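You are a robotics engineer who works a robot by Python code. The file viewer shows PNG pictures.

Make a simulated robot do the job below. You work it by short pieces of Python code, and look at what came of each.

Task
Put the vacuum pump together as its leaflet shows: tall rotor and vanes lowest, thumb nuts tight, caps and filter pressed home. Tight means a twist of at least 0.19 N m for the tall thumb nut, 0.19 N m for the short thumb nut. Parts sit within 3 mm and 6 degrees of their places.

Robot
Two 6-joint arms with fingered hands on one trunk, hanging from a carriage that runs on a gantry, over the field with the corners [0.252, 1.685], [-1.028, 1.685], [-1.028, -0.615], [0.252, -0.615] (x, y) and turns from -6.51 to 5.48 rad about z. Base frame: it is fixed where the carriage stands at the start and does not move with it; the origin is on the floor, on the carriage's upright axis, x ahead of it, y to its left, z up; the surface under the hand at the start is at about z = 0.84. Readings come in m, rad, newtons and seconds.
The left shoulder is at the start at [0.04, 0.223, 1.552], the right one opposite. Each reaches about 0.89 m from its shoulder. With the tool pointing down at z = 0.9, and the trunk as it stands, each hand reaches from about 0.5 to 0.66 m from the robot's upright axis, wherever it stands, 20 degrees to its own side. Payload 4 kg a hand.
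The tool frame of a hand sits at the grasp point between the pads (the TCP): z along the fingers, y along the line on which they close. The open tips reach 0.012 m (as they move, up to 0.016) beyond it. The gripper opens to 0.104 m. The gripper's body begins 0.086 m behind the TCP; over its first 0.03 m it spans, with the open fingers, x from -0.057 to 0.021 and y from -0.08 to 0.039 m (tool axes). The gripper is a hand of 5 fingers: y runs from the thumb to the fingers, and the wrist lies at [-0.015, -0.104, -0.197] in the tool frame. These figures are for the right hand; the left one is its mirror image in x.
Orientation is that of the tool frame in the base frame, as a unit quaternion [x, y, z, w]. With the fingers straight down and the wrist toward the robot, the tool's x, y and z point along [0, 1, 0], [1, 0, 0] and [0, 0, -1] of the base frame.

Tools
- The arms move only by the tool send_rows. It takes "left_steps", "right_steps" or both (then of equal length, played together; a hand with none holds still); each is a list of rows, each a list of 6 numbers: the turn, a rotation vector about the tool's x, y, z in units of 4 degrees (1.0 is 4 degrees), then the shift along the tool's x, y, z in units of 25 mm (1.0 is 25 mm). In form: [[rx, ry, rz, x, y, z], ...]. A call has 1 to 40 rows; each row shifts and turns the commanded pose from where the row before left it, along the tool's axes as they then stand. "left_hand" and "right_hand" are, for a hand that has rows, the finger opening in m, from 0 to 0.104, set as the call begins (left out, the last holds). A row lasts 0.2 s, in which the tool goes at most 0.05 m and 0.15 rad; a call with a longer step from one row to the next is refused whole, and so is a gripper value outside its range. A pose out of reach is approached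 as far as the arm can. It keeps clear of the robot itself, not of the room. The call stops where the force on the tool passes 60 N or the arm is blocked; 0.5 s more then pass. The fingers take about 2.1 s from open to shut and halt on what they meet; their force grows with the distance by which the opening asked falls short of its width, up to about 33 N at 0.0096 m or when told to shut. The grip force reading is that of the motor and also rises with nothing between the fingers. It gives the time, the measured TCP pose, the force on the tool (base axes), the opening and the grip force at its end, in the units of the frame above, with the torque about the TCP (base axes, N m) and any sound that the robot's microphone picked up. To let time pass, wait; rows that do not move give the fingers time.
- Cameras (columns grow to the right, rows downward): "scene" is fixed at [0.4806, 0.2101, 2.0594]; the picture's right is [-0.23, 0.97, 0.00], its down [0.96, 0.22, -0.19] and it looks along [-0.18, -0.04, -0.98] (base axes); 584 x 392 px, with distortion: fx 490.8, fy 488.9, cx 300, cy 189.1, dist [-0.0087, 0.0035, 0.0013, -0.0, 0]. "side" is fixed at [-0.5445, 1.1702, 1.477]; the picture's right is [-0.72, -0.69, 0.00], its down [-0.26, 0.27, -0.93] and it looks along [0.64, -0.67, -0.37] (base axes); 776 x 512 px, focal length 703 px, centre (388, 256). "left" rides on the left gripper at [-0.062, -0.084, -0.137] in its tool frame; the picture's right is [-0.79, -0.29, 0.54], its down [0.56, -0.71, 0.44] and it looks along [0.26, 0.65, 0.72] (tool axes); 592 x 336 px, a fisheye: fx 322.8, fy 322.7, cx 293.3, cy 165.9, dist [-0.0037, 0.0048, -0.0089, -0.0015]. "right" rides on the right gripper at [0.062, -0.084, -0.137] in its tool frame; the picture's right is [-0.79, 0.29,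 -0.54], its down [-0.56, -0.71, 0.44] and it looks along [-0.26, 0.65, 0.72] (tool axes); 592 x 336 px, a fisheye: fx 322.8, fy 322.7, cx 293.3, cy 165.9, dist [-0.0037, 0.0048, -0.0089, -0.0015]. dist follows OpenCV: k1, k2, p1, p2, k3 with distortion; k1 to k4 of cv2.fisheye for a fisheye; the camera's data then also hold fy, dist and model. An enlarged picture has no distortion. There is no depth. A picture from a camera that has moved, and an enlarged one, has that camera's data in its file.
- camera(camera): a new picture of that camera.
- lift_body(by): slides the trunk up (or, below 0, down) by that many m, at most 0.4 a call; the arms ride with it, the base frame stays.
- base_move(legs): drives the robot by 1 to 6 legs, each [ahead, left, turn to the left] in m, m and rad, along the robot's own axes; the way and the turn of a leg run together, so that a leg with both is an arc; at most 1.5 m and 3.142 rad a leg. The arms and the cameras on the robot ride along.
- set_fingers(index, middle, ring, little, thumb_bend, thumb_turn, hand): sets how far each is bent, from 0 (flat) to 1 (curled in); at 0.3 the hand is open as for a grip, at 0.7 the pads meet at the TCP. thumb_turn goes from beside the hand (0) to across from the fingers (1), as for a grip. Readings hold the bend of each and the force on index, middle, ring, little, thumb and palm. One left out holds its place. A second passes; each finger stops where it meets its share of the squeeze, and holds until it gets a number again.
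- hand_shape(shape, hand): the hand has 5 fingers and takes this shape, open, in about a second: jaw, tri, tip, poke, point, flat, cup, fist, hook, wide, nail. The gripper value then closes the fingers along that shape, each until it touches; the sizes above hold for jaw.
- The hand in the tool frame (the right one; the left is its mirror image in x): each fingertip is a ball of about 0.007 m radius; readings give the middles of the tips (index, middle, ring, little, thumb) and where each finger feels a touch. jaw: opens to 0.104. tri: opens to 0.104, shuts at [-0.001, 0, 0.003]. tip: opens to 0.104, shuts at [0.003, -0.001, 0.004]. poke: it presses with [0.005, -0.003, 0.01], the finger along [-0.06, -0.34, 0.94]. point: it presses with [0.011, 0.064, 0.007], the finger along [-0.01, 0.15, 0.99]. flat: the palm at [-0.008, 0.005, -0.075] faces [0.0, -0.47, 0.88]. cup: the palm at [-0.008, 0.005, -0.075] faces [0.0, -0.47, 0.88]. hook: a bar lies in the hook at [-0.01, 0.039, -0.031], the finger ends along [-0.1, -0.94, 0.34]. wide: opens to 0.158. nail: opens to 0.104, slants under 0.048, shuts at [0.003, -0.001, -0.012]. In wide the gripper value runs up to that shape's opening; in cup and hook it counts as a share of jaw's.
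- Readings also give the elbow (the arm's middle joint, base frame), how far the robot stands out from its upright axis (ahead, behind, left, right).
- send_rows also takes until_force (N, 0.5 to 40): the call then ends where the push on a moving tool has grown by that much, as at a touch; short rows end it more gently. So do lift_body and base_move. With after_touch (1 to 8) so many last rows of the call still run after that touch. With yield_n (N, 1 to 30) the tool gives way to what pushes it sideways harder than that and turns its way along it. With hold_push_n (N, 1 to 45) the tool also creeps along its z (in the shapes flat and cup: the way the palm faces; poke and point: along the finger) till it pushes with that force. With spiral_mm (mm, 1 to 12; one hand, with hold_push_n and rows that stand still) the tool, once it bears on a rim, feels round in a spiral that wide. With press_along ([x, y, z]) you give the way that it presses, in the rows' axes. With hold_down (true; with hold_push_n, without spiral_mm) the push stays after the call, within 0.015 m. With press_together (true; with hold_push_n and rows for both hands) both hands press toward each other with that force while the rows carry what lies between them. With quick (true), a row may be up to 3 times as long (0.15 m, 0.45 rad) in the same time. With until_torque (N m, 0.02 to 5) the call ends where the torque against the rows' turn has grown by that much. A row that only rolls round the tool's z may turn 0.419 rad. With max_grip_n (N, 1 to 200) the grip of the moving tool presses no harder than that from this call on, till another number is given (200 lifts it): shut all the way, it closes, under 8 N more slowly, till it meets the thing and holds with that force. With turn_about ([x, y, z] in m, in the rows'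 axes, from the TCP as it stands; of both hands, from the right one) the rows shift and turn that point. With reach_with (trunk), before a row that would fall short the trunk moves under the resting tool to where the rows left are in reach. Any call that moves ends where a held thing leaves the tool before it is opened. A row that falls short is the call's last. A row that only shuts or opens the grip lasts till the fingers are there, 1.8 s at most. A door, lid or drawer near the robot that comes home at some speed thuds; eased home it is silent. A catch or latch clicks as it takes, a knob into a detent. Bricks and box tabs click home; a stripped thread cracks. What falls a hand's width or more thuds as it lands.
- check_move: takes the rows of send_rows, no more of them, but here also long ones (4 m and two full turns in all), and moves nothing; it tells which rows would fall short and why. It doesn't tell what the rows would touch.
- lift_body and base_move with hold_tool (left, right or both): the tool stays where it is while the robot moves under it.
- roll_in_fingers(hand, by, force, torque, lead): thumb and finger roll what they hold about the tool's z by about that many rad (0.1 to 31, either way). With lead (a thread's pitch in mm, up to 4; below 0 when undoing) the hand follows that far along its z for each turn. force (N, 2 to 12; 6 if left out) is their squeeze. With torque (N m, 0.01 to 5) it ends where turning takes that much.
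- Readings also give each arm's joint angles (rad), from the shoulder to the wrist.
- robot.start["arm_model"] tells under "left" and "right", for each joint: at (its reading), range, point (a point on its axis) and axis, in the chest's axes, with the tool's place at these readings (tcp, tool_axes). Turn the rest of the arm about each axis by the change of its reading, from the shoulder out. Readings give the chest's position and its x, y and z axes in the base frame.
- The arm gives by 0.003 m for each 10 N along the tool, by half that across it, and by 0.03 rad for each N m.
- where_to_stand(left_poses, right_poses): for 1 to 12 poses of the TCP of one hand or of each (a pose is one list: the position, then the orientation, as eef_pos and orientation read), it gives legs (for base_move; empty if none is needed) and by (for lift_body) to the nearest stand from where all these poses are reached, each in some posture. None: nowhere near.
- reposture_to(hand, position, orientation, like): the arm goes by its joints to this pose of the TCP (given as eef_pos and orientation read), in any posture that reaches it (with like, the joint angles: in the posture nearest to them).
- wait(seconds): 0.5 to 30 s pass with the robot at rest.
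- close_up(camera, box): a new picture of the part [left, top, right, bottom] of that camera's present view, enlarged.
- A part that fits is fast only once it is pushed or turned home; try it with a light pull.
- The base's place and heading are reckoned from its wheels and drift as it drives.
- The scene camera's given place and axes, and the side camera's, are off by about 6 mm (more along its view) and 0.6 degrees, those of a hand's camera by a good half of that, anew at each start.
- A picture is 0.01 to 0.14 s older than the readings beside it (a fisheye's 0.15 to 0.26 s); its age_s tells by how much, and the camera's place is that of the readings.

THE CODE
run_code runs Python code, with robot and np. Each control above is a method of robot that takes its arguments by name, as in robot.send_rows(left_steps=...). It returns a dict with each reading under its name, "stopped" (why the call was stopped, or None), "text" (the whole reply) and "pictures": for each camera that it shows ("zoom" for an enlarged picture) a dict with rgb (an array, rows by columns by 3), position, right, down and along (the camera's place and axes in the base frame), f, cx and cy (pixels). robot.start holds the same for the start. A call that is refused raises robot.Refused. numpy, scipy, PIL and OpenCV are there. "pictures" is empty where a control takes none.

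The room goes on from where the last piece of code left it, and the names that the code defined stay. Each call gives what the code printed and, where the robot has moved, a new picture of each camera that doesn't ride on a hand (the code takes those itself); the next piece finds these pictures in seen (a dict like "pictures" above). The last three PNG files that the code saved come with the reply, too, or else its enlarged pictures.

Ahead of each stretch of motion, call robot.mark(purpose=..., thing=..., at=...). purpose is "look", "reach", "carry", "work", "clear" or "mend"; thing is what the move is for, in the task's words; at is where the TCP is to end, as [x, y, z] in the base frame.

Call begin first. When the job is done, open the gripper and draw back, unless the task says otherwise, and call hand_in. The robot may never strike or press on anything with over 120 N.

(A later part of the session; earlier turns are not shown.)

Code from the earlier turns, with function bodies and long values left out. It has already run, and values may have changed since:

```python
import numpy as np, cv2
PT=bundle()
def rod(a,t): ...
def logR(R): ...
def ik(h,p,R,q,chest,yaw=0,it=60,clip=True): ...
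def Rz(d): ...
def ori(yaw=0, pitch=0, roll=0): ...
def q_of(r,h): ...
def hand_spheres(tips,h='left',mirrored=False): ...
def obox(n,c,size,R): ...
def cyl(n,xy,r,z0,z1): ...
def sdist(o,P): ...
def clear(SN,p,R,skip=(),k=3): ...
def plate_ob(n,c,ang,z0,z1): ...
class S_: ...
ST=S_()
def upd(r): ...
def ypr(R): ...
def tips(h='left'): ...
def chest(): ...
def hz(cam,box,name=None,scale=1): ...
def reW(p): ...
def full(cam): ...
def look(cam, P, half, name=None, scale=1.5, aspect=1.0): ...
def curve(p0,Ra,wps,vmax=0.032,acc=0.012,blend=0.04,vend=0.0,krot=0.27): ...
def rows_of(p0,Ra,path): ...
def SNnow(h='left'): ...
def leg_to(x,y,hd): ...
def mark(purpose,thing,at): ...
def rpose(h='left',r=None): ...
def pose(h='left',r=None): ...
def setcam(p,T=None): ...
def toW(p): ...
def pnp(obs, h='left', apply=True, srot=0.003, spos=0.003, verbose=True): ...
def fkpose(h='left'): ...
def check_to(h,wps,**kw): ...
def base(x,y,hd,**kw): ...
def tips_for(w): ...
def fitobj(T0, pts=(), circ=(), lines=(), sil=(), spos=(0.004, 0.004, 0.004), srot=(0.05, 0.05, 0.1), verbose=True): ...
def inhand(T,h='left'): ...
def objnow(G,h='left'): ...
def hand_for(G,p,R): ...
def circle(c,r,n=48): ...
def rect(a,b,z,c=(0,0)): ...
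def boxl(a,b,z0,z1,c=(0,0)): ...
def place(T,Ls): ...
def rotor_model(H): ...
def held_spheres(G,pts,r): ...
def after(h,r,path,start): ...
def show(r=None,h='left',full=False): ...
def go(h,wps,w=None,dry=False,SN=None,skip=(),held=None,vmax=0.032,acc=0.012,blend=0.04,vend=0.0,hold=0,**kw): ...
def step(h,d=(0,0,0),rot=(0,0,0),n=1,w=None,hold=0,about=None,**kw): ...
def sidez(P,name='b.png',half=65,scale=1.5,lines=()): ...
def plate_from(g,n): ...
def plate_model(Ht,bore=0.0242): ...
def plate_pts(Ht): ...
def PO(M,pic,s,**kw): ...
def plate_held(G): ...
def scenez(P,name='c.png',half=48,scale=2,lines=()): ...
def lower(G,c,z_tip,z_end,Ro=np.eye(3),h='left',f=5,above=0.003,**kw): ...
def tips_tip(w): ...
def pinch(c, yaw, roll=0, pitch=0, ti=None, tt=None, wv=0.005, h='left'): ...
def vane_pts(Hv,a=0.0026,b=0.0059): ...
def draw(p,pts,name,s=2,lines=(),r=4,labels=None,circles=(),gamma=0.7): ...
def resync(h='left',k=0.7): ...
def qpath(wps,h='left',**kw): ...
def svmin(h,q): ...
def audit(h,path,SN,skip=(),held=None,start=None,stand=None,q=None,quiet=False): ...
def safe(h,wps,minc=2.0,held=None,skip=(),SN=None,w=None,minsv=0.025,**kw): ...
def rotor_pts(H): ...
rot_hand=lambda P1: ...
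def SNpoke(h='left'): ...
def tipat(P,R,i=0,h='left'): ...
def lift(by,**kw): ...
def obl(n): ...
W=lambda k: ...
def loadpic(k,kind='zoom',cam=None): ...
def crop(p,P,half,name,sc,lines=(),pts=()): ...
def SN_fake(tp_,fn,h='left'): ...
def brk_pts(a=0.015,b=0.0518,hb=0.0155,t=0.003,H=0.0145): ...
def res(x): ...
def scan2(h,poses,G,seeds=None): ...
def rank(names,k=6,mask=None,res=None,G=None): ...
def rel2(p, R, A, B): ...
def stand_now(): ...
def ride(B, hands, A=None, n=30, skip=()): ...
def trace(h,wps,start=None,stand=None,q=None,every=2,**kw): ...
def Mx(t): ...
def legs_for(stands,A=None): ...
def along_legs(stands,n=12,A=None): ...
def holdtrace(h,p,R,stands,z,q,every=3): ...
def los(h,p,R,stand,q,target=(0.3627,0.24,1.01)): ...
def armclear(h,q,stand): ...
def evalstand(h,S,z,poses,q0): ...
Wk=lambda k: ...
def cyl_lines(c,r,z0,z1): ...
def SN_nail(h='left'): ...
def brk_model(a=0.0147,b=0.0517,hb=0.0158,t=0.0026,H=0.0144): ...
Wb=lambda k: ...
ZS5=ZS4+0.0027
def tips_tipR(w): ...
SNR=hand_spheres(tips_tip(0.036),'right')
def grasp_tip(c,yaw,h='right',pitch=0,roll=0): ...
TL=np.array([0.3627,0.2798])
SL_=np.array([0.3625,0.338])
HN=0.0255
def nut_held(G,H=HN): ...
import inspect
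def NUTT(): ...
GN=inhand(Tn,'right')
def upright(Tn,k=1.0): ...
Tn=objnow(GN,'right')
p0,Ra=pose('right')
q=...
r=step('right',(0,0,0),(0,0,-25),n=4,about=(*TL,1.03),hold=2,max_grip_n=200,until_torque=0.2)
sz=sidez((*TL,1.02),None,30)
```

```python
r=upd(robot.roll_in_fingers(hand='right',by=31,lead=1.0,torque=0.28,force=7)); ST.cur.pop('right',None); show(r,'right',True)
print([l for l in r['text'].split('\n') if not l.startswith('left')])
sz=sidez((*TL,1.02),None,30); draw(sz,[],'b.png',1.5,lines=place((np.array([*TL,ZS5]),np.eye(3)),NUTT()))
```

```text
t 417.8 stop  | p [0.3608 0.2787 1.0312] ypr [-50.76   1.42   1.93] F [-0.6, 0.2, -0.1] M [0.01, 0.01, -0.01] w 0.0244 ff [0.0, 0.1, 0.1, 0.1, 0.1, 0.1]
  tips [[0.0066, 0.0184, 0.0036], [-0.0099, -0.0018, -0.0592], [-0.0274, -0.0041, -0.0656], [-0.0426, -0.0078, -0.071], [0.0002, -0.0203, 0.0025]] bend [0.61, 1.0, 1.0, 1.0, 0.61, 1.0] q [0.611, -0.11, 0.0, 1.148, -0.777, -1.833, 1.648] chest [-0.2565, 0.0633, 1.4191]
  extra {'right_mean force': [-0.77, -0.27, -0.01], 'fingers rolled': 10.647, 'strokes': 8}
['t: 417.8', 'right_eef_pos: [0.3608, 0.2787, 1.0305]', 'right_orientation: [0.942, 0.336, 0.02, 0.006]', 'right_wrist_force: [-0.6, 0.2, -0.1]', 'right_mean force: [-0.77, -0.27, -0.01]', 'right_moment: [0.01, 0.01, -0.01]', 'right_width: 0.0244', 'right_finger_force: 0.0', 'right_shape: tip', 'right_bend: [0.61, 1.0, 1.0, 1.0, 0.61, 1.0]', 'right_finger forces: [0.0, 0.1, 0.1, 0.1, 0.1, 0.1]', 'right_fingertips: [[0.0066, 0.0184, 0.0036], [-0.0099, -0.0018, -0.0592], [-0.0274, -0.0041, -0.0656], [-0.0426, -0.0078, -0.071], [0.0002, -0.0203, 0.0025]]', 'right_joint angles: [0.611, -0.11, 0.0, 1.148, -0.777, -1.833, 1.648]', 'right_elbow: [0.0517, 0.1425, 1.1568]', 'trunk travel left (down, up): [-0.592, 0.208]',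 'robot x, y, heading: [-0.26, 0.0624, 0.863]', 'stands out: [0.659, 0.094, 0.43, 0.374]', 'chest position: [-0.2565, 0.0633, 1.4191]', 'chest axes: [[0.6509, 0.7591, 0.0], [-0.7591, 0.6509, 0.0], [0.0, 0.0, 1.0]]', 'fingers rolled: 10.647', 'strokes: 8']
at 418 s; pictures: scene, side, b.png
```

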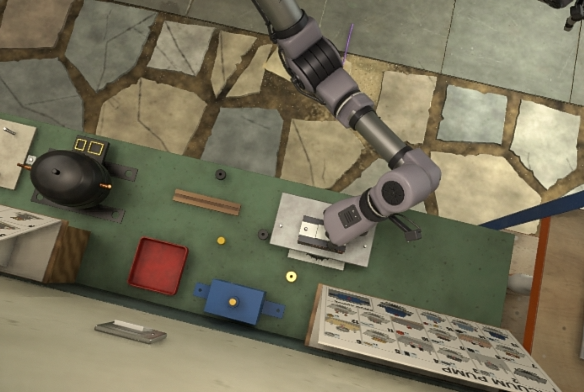

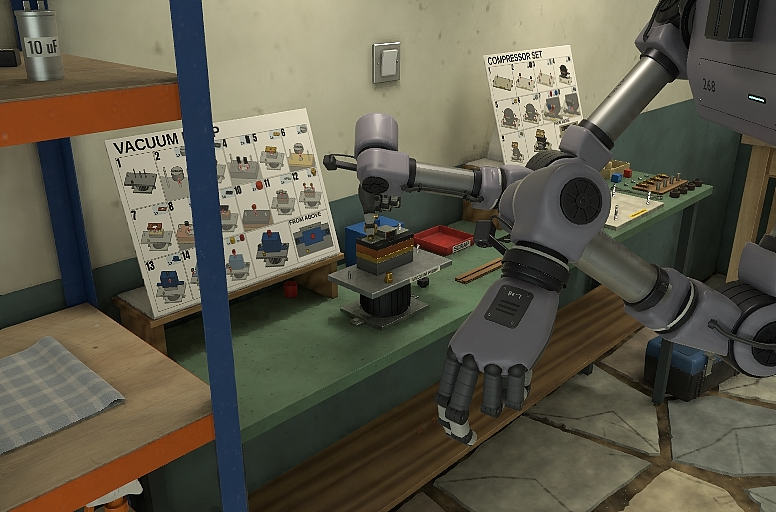

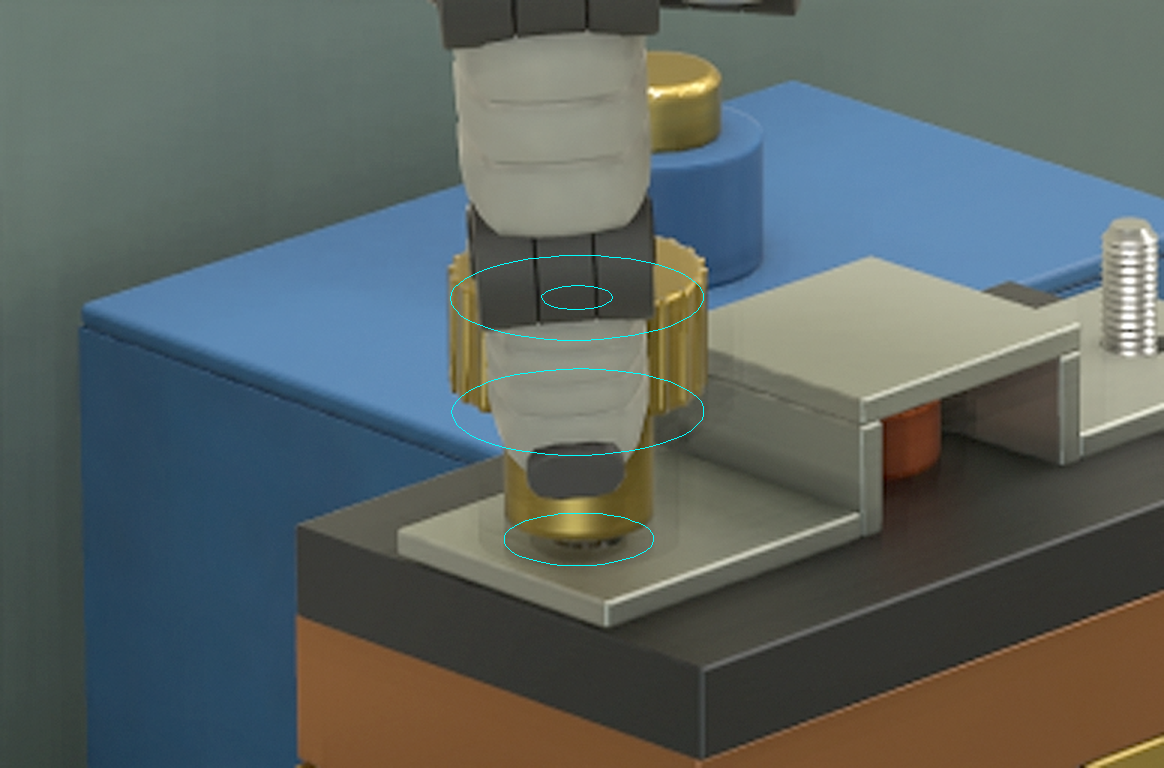

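```python
print(tips_for(0.085)[[0,4]])
TI_=tips_for(0.085)[0]*[-1,1,1]
Rc_=ori(25); rc=0.0088
def crank_pose(c,az,ztip,R,TI_,rc=rc): return np.array([c[0]+rc*np.cos(np.radians(az)),c[1]+rc*np.sin(np.radians(az)),ztip])-R@TI_
p0,Ra=pose('right')
pc=crank_pose(TL,115,1.0328+0.007+0.006,Rc_,TI_)
wps=[(p0+[0,0,0.018],Ra),(pc+[0,0,0.002],Rc_)]
cyl('nutL',TL,0.0127,1.018,1.0328)
SN85=hand_spheres(tips_tip(0.085),'right')
go('right',wps,dry='check',SN=SN85,skip=('studL',),blend=0.012)
mark('work','tall thumb nut',pc)
r=safe('right',wps,w=0.085,SN=SN85,skip=('studL',),blend=0.012,hold=2,minc=1); show(r,'right',True)
ti=pose('right')[0]+pose('right')[1]@tips('right')[0]; print(ti,ti[:2]-TL)
sz=sidez((*TL,1.035),None,30); draw(sz,[ti],'b.png',1.5,lines=place((np.array([*TL,ZS5]),np.eye(3)),NUTT()))
H4=hz('right',[200,90,380,270]); draw(H4,[ti,PT['kFL'],(*SL_,0.9567)],'a.png',1.5,lines=place((np.array([*TL,ZS5+0.0028]),np.eye(3)),NUTT()))
```

```text
[[-0.0103  0.0488  0.0033]
 [ 0.0003 -0.0503  0.0019]]
rows 15 ik err 0.0000 margin 0.04 dq 0.11 sv 0.121@0 clear [(7.6, 'nutL', 'iT', 13), (19.9, 'brkhat', 'iT', 0), (23.7, 'stack', 'iT', 0), (28.0, 'brk', 'iT', 0)] arm (167.0, 'nutL', 'arm')
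every row is in reach
rows 15 ik err 0.0000 margin 0.04 dq 0.11 sv 0.121@0 clear [(7.6, 'nutL', 'iT', 13), (19.9, 'brkhat', 'iT', 0), (23.7, 'stack', 'iT', 0), (28.0, 'brk', 'iT', 0)] arm (167.0, 'nutL', 'arm')
t 421.3 stop  | p [0.3191 0.2591 1.0512] ypr [25.01  0.25 -0.39] F [0.4, -0.7, 1.0] M [-0.02, 0.0, 0.0] w 0.085 ff [0.1, 0.0, 0.1, 0.0, 0.1, 0.1]
  extra {'right_mean force': [-0.3, 0.32, -0.13]}
  cur [0.319  0.2578 1.0511] reading-cur mm [0.1 1.3 0.1] deg [-0.25 -0.39  0.  ]
t 421.3 stop  | p [0.3191 0.2591 1.0512] ypr [25.01  0.25 -0.39] F [0.4, -0.7, 1.0] M [-0.02, 0.0, 0.0] w 0.085 ff [0.1, 0.0, 0.1, 0.0, 0.1, 0.1]
  tips [[0.0105, 0.0496, 0.004], [-0.0097, -0.0037, -0.0466], [-0.0256, -0.0072, -0.0544], [-0.0423, -0.0094, -0.0616], [-0.0002, -0.0508, 0.0032]] bend [0.38, 0.93, 0.95, 0.96, 0.37, 0.99] q [0.246, -0.017, 0.0, 1.892, -0.272, -1.534, 0.347] chest [-0.2565, 0.0633, 1.4191]
  extra {'right_mean force': [-0.3, 0.32, -0.13]}
[0.3596 0.2883 1.0471] [-0.0031  0.0085]
at 421 s; pictures: scene, side, b.png, a.png
```

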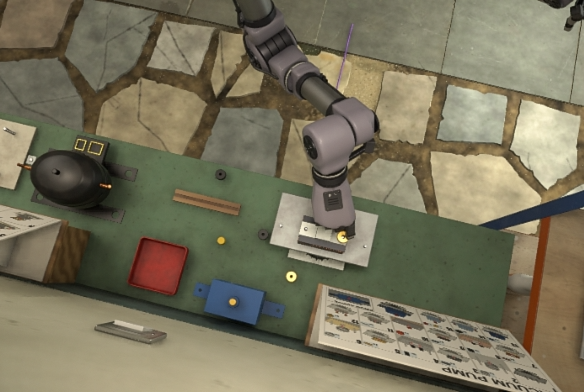

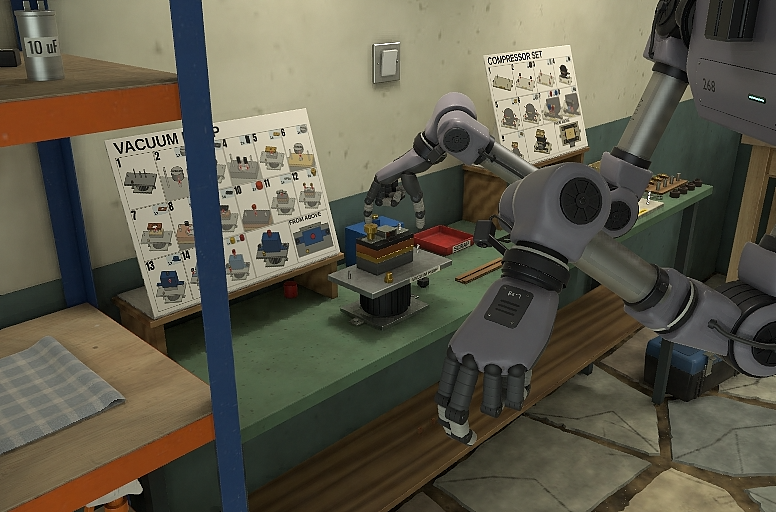

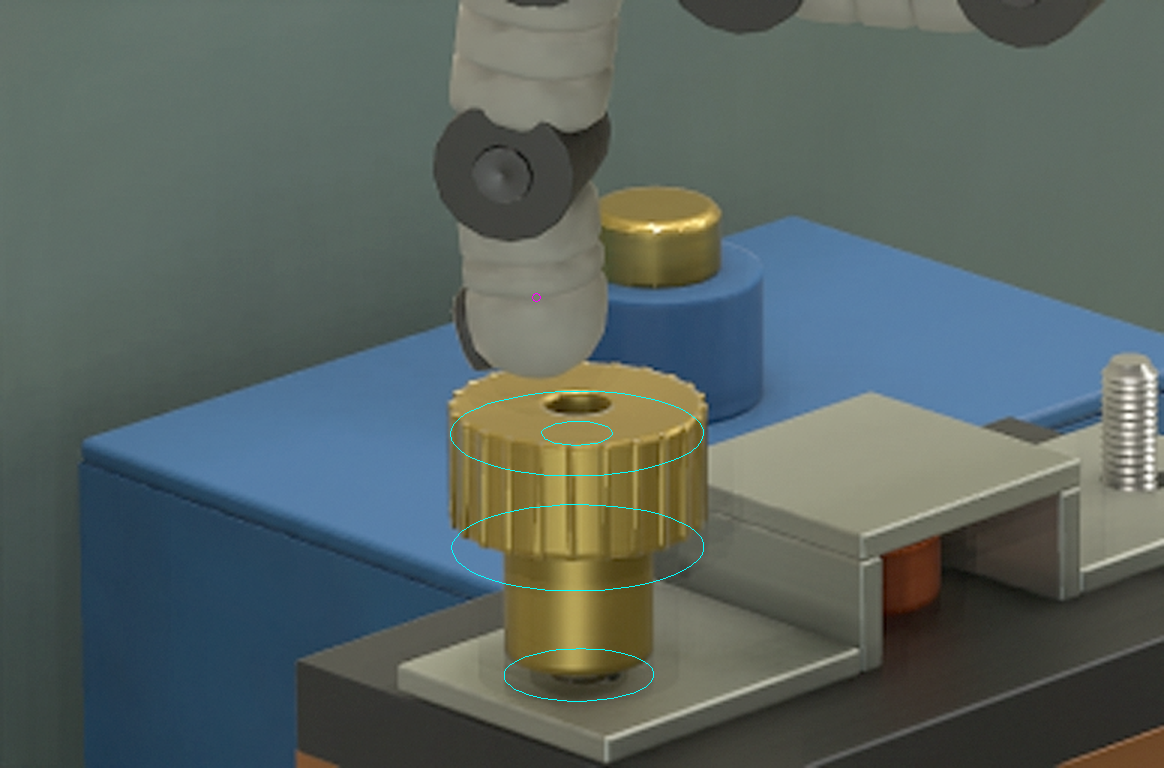

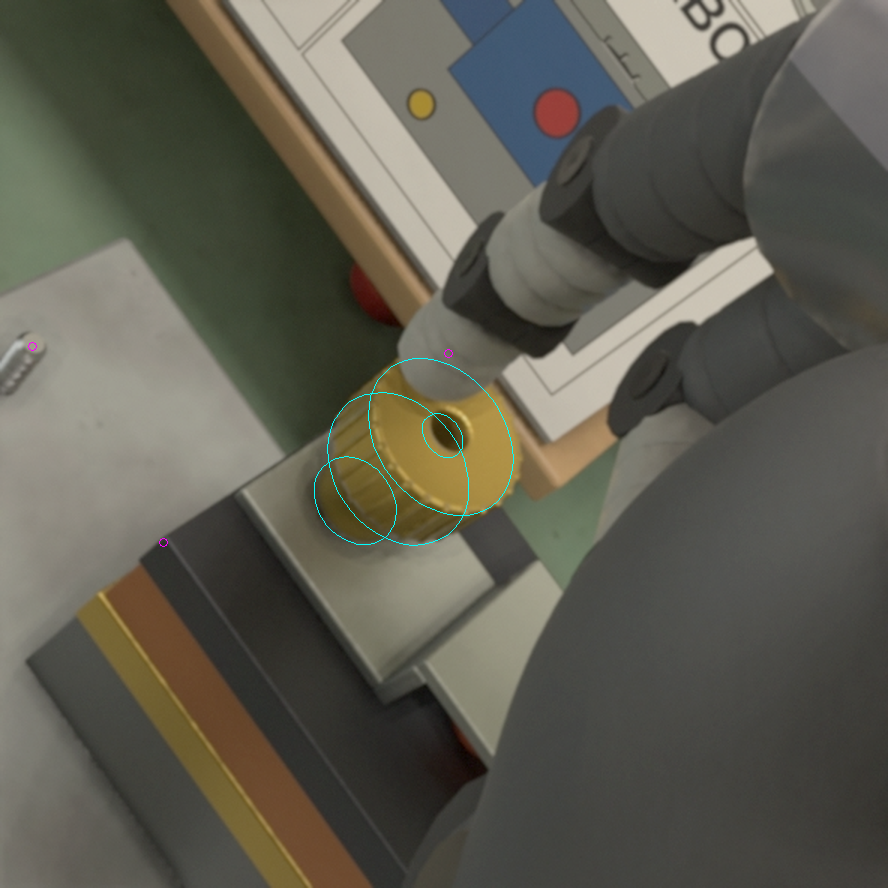

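```python
pnp([(H4,1.5,{'kFL':(170,540),(*SL_,0.9567):(33,345),(*TL,ZS5+HN+0.003):(451,428),'cLB':(127,238)})],h='right',spos=0.0015,srot=0.003)
TI_=tips('right')[0]
pc=crank_pose(TL,115,1.033+0.007,Rc_,TI_)
path=[(pc+[0,0,dz],Rc_) for dz in (0.004,0.002,0.0005,-0.001,-0.0025,-0.004,-0.0055,-0.007)]
st=pose('right'); r=upd(robot.send_rows(right_steps=rows_of(*st,path),until_force=3)); after('right',r,path,st); show(r,'right',True)
sz=sidez((*TL,1.03),None,30); draw(sz,[pose('right')[0]+pose('right')[1]@tips('right')[0]],'b.png',1.5,lines=place((np.array([*TL,ZS5]),np.eye(3)),NUTT()))
```

```text
pnp shift mm [-0.18  0.08 -1.63] deg [ 0.1  -0.   -0.01] vs reading [-0.2 -1.2 -1.8] [ 0.34  0.38 -0.02] [('kFL', 0.2), ((np.float64(0.3625), np.float64(0.338), 0.9567), 0.65), ((np.float64(0.3627), np.float64(0.2798), 1.033), 0.38), ('cLB', 0.36)]
t 423.1 stop stopped in row 7 (right hand): the force on the tool changed by as much as was asked; the commanded pose now lies on the row's line, as far along as t | p [0.3194 0.2572 1.0434] ypr [25.01  0.34 -0.33] F [0.0, -0.7, 1.4] M [0.06, -0.04, 0.03] w 0.0853 ff [1.1, 0.1, 0.0, 0.0, 0.0, 0.0]
  extra {'right_touch': [[0.0116, 0.0524, 0.0104], None, None, None, None]}
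  cur [0.3185 0.2573 1.0434] reading-cur mm [ 0.9 -0.1  0. ] deg [-0.15 -0.45  0.  ]
t 423.1 stop stopped in row 7 (right hand): the force on the tool changed by as much as was asked; the commanded pose now lies on the row's line, as far along as t | p [0.3194 0.2572 1.0434] ypr [25.01  0.34 -0.33] F [0.0, -0.7, 1.4] M [0.06, -0.04, 0.03] w 0.0853 ff [1.1, 0.1, 0.0, 0.0, 0.0, 0.0]
  tips [[0.0105, 0.0496, 0.004], [-0.0097, -0.0037, -0.0466], [-0.0256, -0.0072, -0.0544], [-0.0423, -0.0094, -0.0616], [-0.0002, -0.0508, 0.0032]] bend [0.38, 0.93, 0.95, 0.96, 0.37, 0.99] q [0.236, -0.016, 0.0, 1.883, -0.271, -1.515, 0.354] chest [-0.2565, 0.0633, 1.4191]
  extra {'right_touch': [[0.0116, 0.0524, 0.0104], None, None, None, None]}
at 423 s; pictures: scene, side, b.png
```

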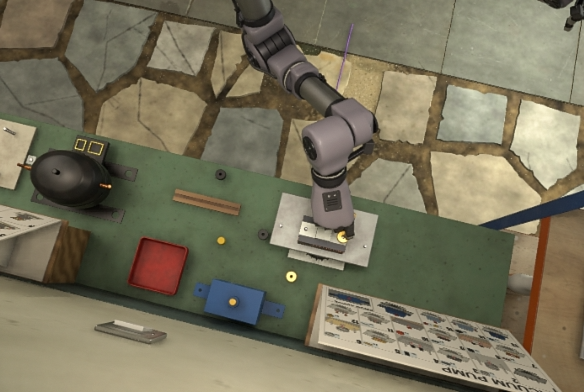

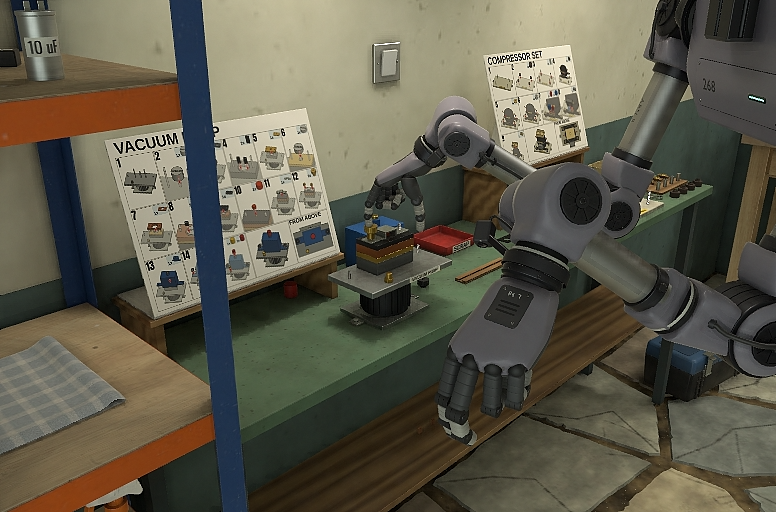

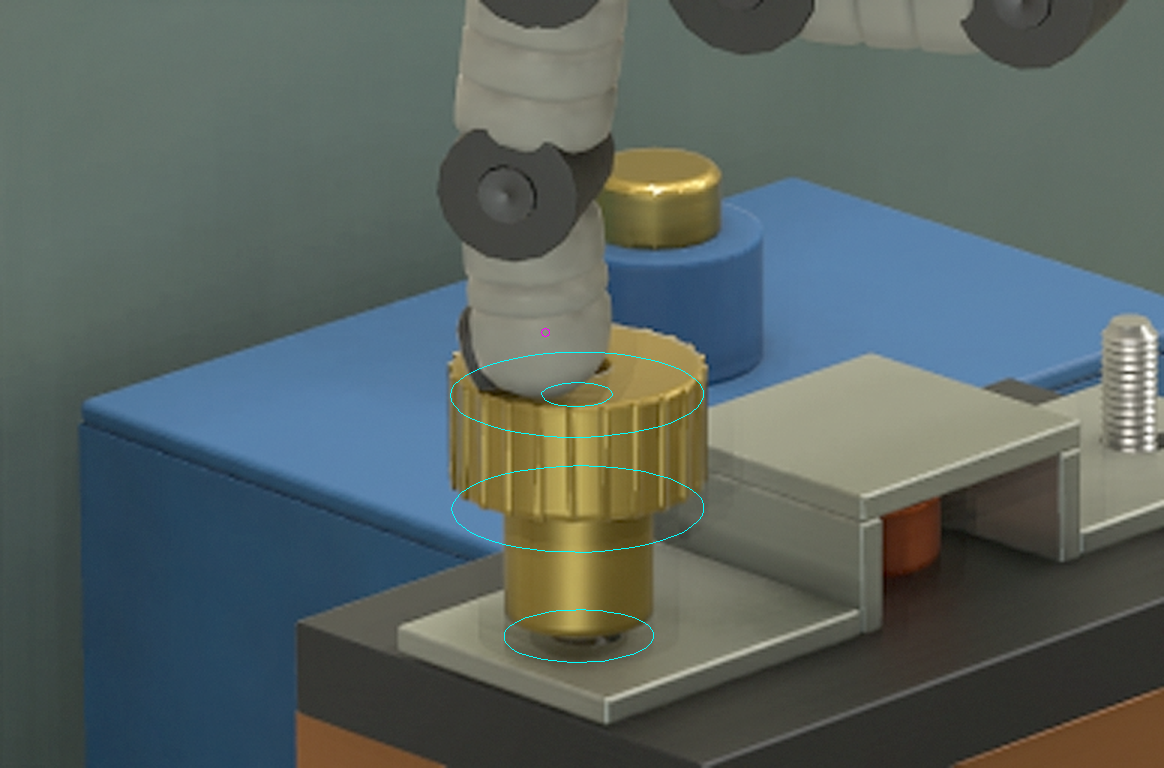

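```python
def crank(h,c,turns,off=(0.0005,0.0015),rc=0.009,F=5,npt=14,pre=1):
    p0,Ra=pose(h); ti=tips(h)[0]+np.array([off[0]*(1 if h=='right' else -1),off[1],0]); cp=p0+Ra@ti; d=cp[:2]-np.array(c); r0=np.hypot(*d); a0=np.arctan2(d[1],d[0])
    print('start r %.1f mm az %.0f'%(1000*r0,np.degrees(a0)))
    n=int(round(turns*npt)); path=[]
    for i in range(1,n+1):
        a=a0-2*np.pi*turns*i/n; rr=r0+(rc-r0)*min(1,i/3); path.append((p0+np.r_[np.array(c)+rr*np.array([np.cos(a),np.sin(a)])-cp[:2],0],Ra))
    rows=[[0.]*6]*pre+rows_of(p0,Ra,path); assert len(rows)<=40
    r=upd(robot.send_rows(**{h+'_steps':rows},hold_push_n=F,press_along=[float(x) for x in Ra.T@[0,0,-1]]))
    rp,rR=rpose(h); ST.cur[h]=(np.r_[path[-1][0][:2],rp[2]],Ra) if not r['stopped'] else (rp,rR)
    show(r,h); print('  reading-cur',np.round(1000*(rp-ST.cur[h][0]),1),'tip',tips(h)[0]); return r
r=crank('right',TL,1.0)
sz=sidez((*TL,1.03),None,30); draw(sz,[pose('right')[0]+pose('right')[1]@tips('right')[0]],'b.png',1.5,lines=place((np.array([*TL,ZS5]),np.eye(3)),NUTT()))
```

```text
start r 9.4 mm az 106
t 426.6 stop  | p [0.3268 0.2596 1.0419] ypr [24.75  1.71 -0.13] F [9.4, 4.8, 7.9] M [0.25, -0.4, -0.01] w 0.086 ff [14.0, 0.0, 0.0, 0.1, 0.0, 0.0]
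  extra {'right_touch': [[0.0086, 0.0529, 0.0099], None, None, None, None]}
  reading-cur [8.2 2.7 0. ] tip [0.01   0.0482 0.0034]
at 427 s; pictures: scene, side, b.png
```

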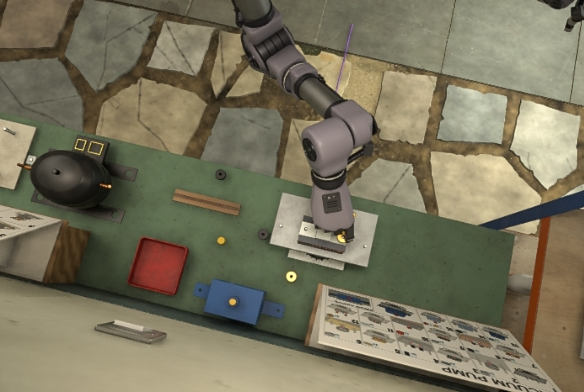

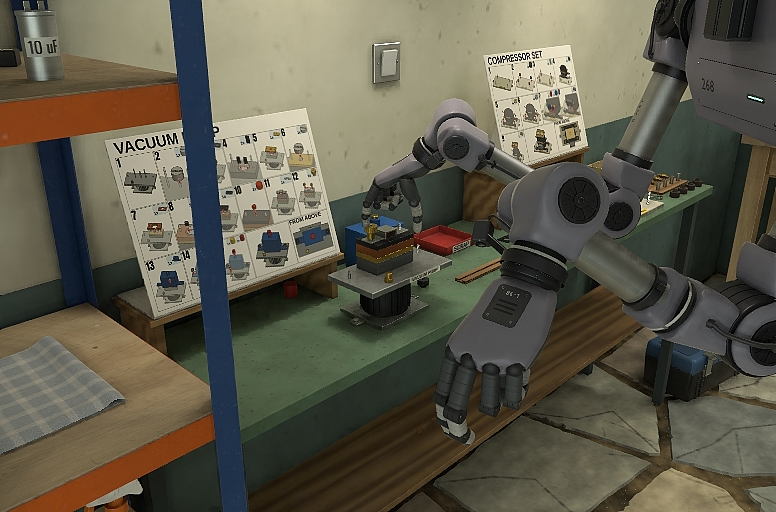

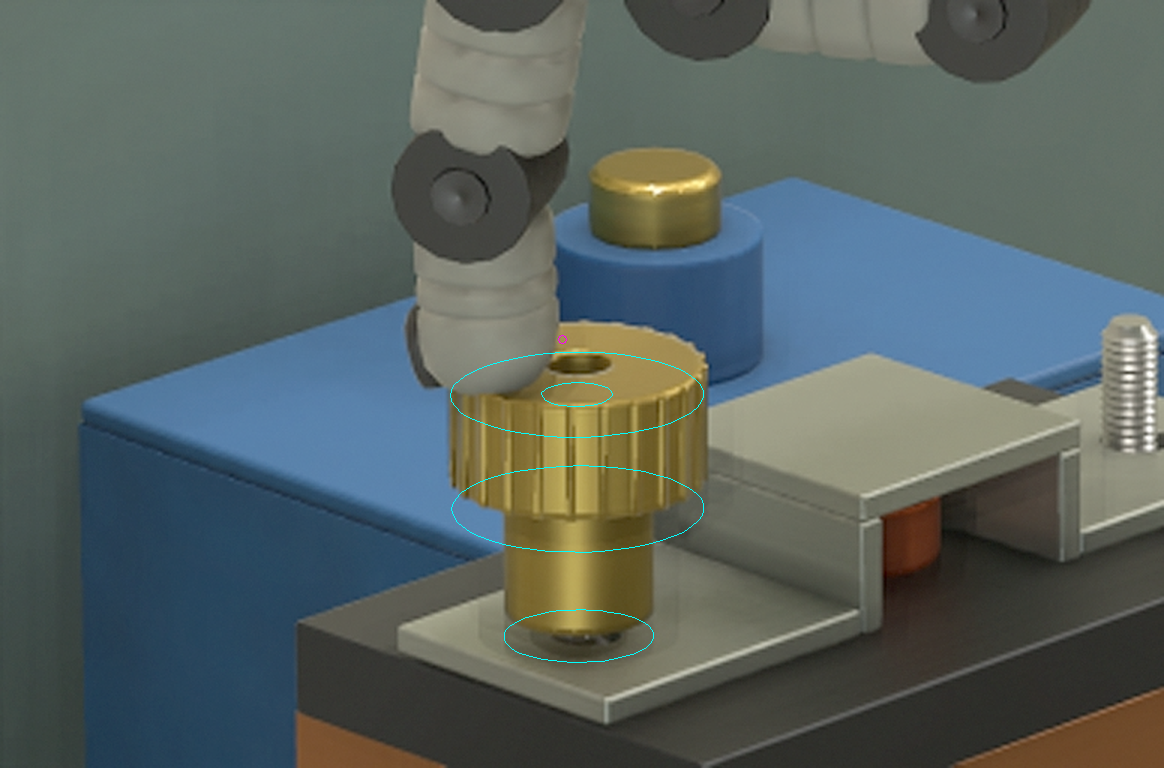

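```python
AX=np.array([0.003,0.0005,0.0])
def nutpose(c,yaw,z,h='right'):
    R=ori(yaw); return np.array([c[0],c[1],z])-R@(AX*[1 if h=='right' else -1,1,1]),R
p0,Ra=pose('right')
pn,Rn=nutpose(TL,75,1.046)
mark('mend','tall thumb nut',nutpose(TL,75,1.0315)[0])
wps=[(p0+[0.006,0.002,0.014],Ra),(pn+[0,0,0.008],Rn)]
r=safe('right',wps,w=None,SN=SN85,skip=('studL','nutL'),blend=0.006,hold=0)
resync('right',1.0) if False else None
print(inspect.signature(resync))
show(r,'right',True)
```

```text
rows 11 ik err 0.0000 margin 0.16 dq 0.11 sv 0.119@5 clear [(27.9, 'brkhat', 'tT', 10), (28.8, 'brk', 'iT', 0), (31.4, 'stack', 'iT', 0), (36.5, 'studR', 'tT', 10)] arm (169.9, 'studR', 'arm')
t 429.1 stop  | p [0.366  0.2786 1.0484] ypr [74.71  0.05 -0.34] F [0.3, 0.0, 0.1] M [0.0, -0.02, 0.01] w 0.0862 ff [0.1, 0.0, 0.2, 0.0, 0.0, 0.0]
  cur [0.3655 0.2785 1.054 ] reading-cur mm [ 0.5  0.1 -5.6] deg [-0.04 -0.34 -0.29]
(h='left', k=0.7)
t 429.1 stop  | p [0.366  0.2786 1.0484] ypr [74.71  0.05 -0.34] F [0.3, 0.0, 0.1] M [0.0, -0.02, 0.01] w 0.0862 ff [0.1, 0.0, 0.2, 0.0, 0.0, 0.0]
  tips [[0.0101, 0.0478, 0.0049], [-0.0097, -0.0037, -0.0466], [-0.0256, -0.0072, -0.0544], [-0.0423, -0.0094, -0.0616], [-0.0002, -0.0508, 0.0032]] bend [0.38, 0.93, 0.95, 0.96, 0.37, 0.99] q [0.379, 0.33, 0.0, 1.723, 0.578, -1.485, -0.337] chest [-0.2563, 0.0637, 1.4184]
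at 429 s; pictures: scene, side
```

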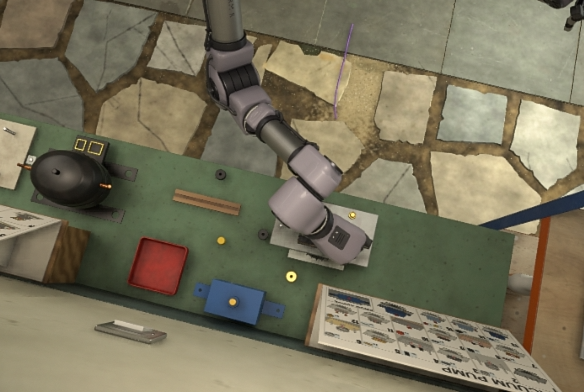

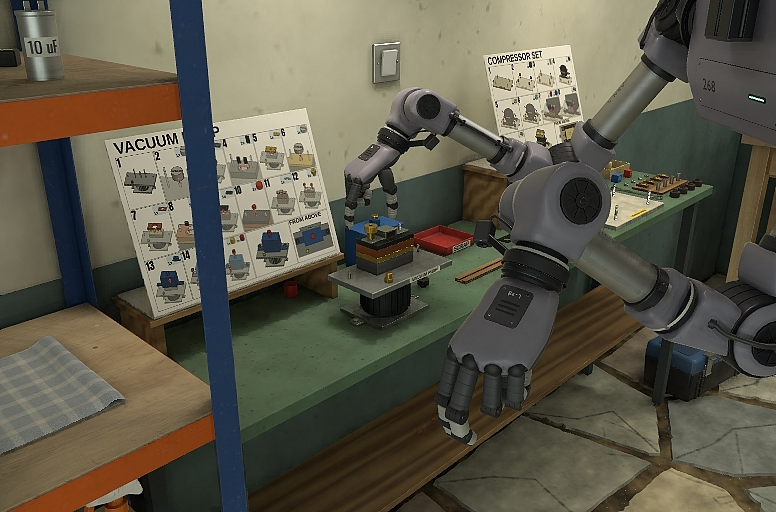

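```python
p0,Ra=pose('right'); ST.cur['right']=(np.r_[p0[:2],1.0476],Ra)
mark('work','tall thumb nut',nutpose(TL,75,1.032)[0])
r=go('right',[nutpose(TL,75,1.032)],w=0.032,vmax=0.004,acc=0.003,hold=1); show(r,'right',True)
sz=sidez((*TL,1.02),None,30); draw(sz,[pose('right')[0]+pose('right')[1]@t for t in tips('right')[[0,4]]],'b.png',1.5,lines=place((np.array([*TL,ZS5]),np.eye(3)),NUTT()))
try:
    print(robot.check_move(right_steps=[[0,0,5.5,0,0,0]]*5,turn_about=[0.003,0.0005,0])['text'].split('\n')[0])
except Exception as e: print('ERR',e)
```

```text
t 430.8 stop  | p [0.3662 0.2768 1.0327] ypr [74.48 -0.07 -0.36] F [0.3, 0.3, 0.2] M [0.03, 0.02, 0.03] w 0.031 ff [0.0, 0.0, 0.0, 0.0, 0.0, 0.0]
  cur [0.3655 0.2785 1.032 ] reading-cur mm [ 0.7 -1.7  0.7] deg [-0.16 -0.33 -0.51]
t 430.8 stop  | p [0.3662 0.2768 1.0327] ypr [74.48 -0.07 -0.36] F [0.3, 0.3, 0.2] M [0.03, 0.02, 0.03] w 0.031 ff [0.0, 0.0, 0.0, 0.0, 0.0, 0.0]
  tips [[0.0077, 0.0226, 0.005], [-0.0097, -0.0037, -0.0466], [-0.0256, -0.0072, -0.0544], [-0.0423, -0.0094, -0.0616], [-0.0007, -0.0241, 0.0029]] bend [0.58, 0.93, 0.95, 0.96, 0.58, 1.0] q [0.363, 0.321, 0.0, 1.696, 0.571, -1.447, -0.354] chest [-0.2564, 0.0637, 1.4184]
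every row is in reach
at 431 s; pictures: scene, side, b.png
```

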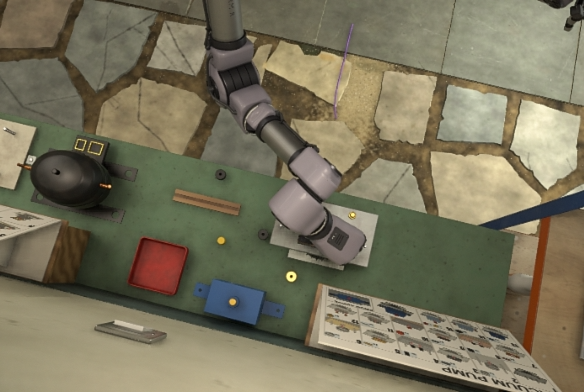

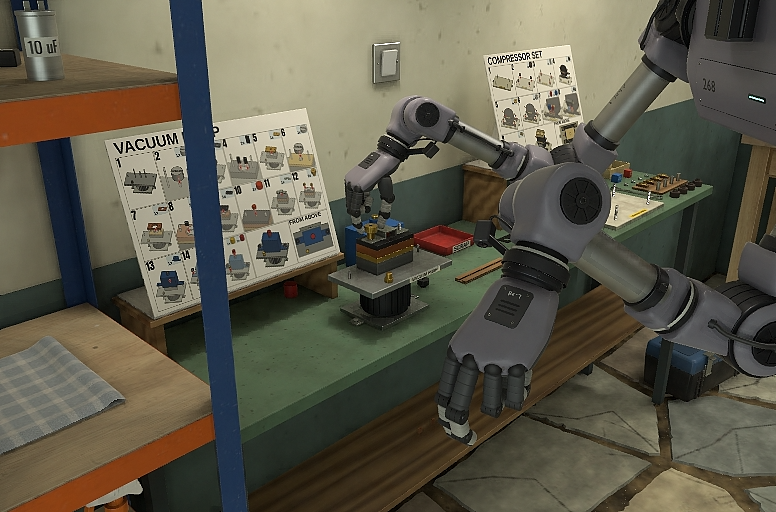

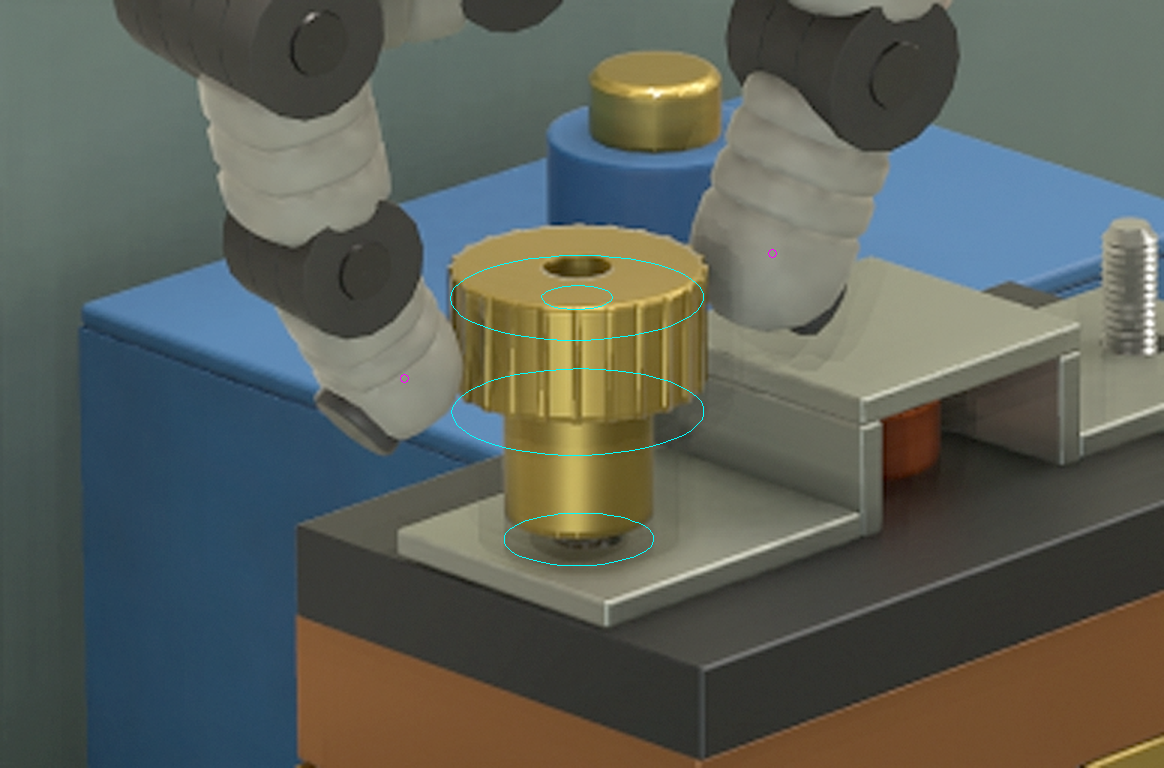

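```python
def twist(h,deg,w=None,pre=0,post=0,dz=0.0,rate=23.0,quiet=False,**kw):
    # deg>0: clockwise seen from above, about the pinch axis
    ax=AX*[1 if h=='right' else -1,1,1]; n=int(np.ceil(abs(deg)/rate-1e-6)); p0,Ra=pose(h)
    rows=[[0.]*6]*pre+[[0,0,deg/n/4,0,0,0] for i in range(n)]+[[0.]*6]*post
    if dz: rows[0]=list(rows[0]); rows[0][5]=-dz/0.025
    a={h+'_steps':[[float(x) for x in q] for q in rows]}
    if w is not None: a[h+'_hand']=float(w)
    r=upd(robot.send_rows(**a,turn_about=[float(x) for x in ax],**kw))
    c=p0+Ra@(ax+[0,0,-dz]); R=Ra@rod([0,0,1],np.radians(deg))
    if r['stopped'] or any('out of reach' in k for k in r):
        rR=rpose(h)[1]; R=Ra@rod([0,0,1],logR(Ra.T@rR)[2])
    ST.cur[h]=(c-R@ax,R)
    rp,rR=rpose(h); F=np.array(r[h+'_wrist_force']); M=np.array(r[h+'_moment']); mz=M[2]-np.cross(rR@ax,F)[2]
    if not quiet: print('t %.1f yaw %.1f F'%(r['t'],ypr(rR)[0]),F,'Mz %.2f (%.3f)'%(M[2],mz),'w',r[h+'_width'],'ff',r[h+'_finger forces'][0],r[h+'_finger forces'][4],'d',np.round(1000*(rp-ST.cur[h][0]),1),(r['stopped'] or '')[:110],{k:v for k,v in r.items() if k in('heard',) or 'reach' in k})
    return r
r=twist('right',110,w=0.0,pre=2,max_grip_n=12,until_torque=0.25); show(r,'right',True)
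sz=sidez((*TL,1.02),None,30); draw(sz,[],'b.png',1.5,lines=place((np.array([*TL,ZS5]),np.eye(3)),NUTT()))
```

```text
t 433.3 yaw -35.2 F [ 0.7 -2.7  0.1] Mz 0.01 (0.017) w 0.0189 ff 12.3 10.4 d [ 0.5 -1.1  0.7]  {}
t 433.3 stop  | p [0.3611 0.2765 1.0327] ypr [-35.23   0.21   0.41] F [0.7, -2.7, 0.1] M [-0.02, -0.01, 0.01] w 0.0189 ff [12.3, 0.0, 0.0, 0.1, 10.4, 0.0]
  tips [[0.007, 0.0138, 0.0043], [-0.0103, -0.0011, -0.0588], [-0.0268, -0.0052, -0.0645], [-0.0433, -0.007, -0.0702], [-0.0017, -0.0183, 0.0024]] bend [0.65, 1.0, 1.0, 1.0, 0.62, 1.0] q [0.536, -0.101, 0.0, 1.299, -0.749, -1.737, 1.363] chest [-0.2567, 0.0633, 1.4184]
  extra {'right_touch': [[0.0061, 0.0105, 0.004], None, None, None, [-0.0015, -0.0114, 0.0032]]}
at 433 s; pictures: scene, side, b.png
```

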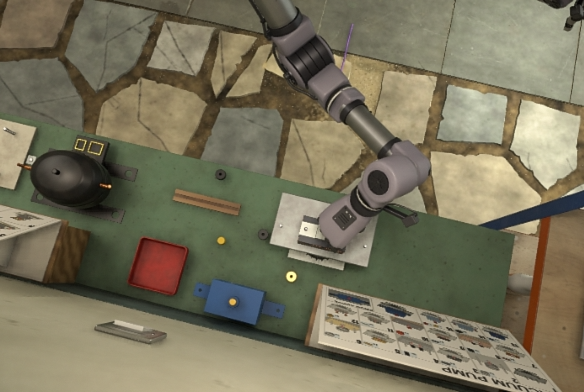

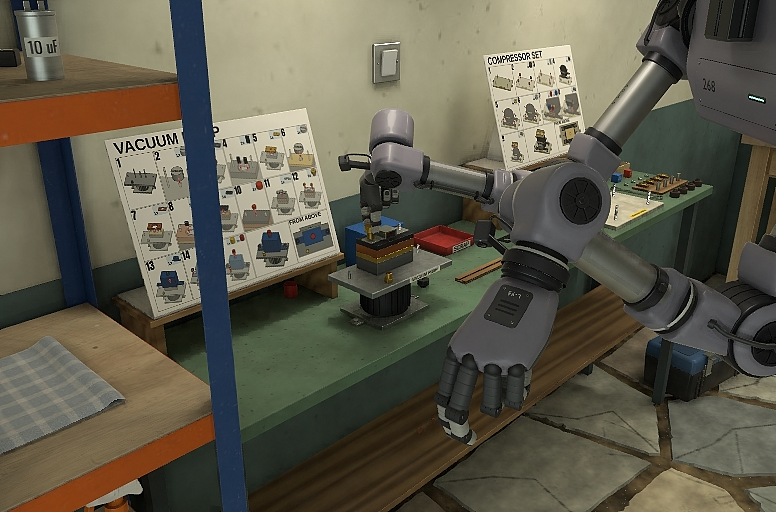

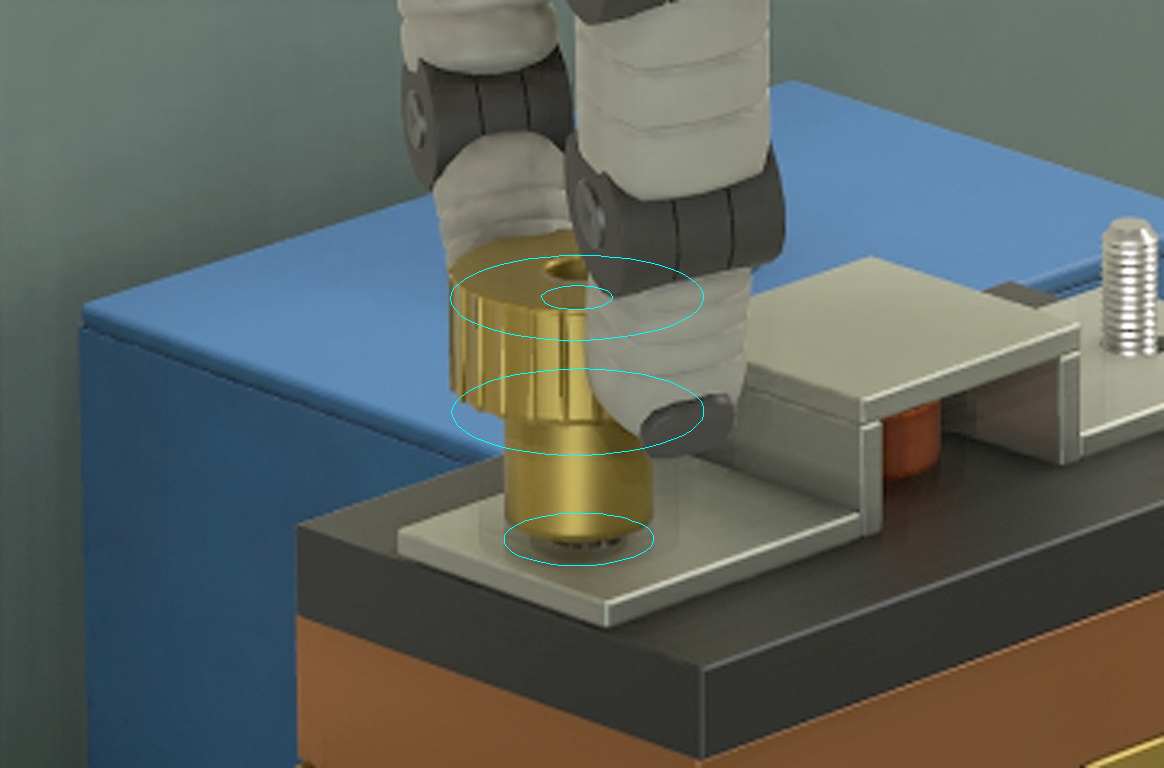

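```python
def run_down(h,span,n,wopen=0.031,grip=12,tq=0.22,dz=0.0):
    for i in range(n):
        r=twist(h,-span,w=wopen,pre=1,dz=dz,quiet=True)
        if r['stopped'] or np.linalg.norm(r[h+'_wrist_force'])>4: show(r,h); return r
        r=twist(h,span,w=0.0,pre=2,max_grip_n=grip,until_torque=tq)
        if r['stopped'] or abs(r[h+'_moment'][2])>0.12: return r
    return r
r=run_down('right',110,5,dz=-0.0001)
sz=sidez((*TL,1.02),None,30); draw(sz,[],'b.png',1.5,lines=place((np.array([*TL,ZS5]),np.eye(3)),NUTT()))
```

```text
t 438.1 yaw -35.3 F [-4.  -3.1  0.8] Mz 0.01 (0.008) w 0.0217 ff 9.0 12.1 d [-0.5 -1.7 -1.3]  {}
t 443.7 yaw -35.1 F [-3.  -0.7  0.7] Mz 0.02 (0.015) w 0.0211 ff 8.1 11.5 d [-0.2 -0.4 -0.4]  {}
t 448.9 yaw -35.3 F [-0.3 -1.9 -0.2] Mz -0.01 (-0.007) w 0.0195 ff 10.8 10.5 d [-0.6 -1.8  0.6]  {}
t 453.7 yaw -35.1 F [ 0.2 -2.  -0.5] Mz -0.03 (-0.025) w 0.0186 ff 11.4 10.9 d [ 0.8 -1.5  0.4]  {}
t 459.0 yaw -35.2 F [-4.3 -5.   0.2] Mz 0.02 (0.021) w 0.0194 ff 10.0 12.4 d [-0.5 -2.  -0.5]  {}
at 459 s; pictures: scene, side, b.png
```

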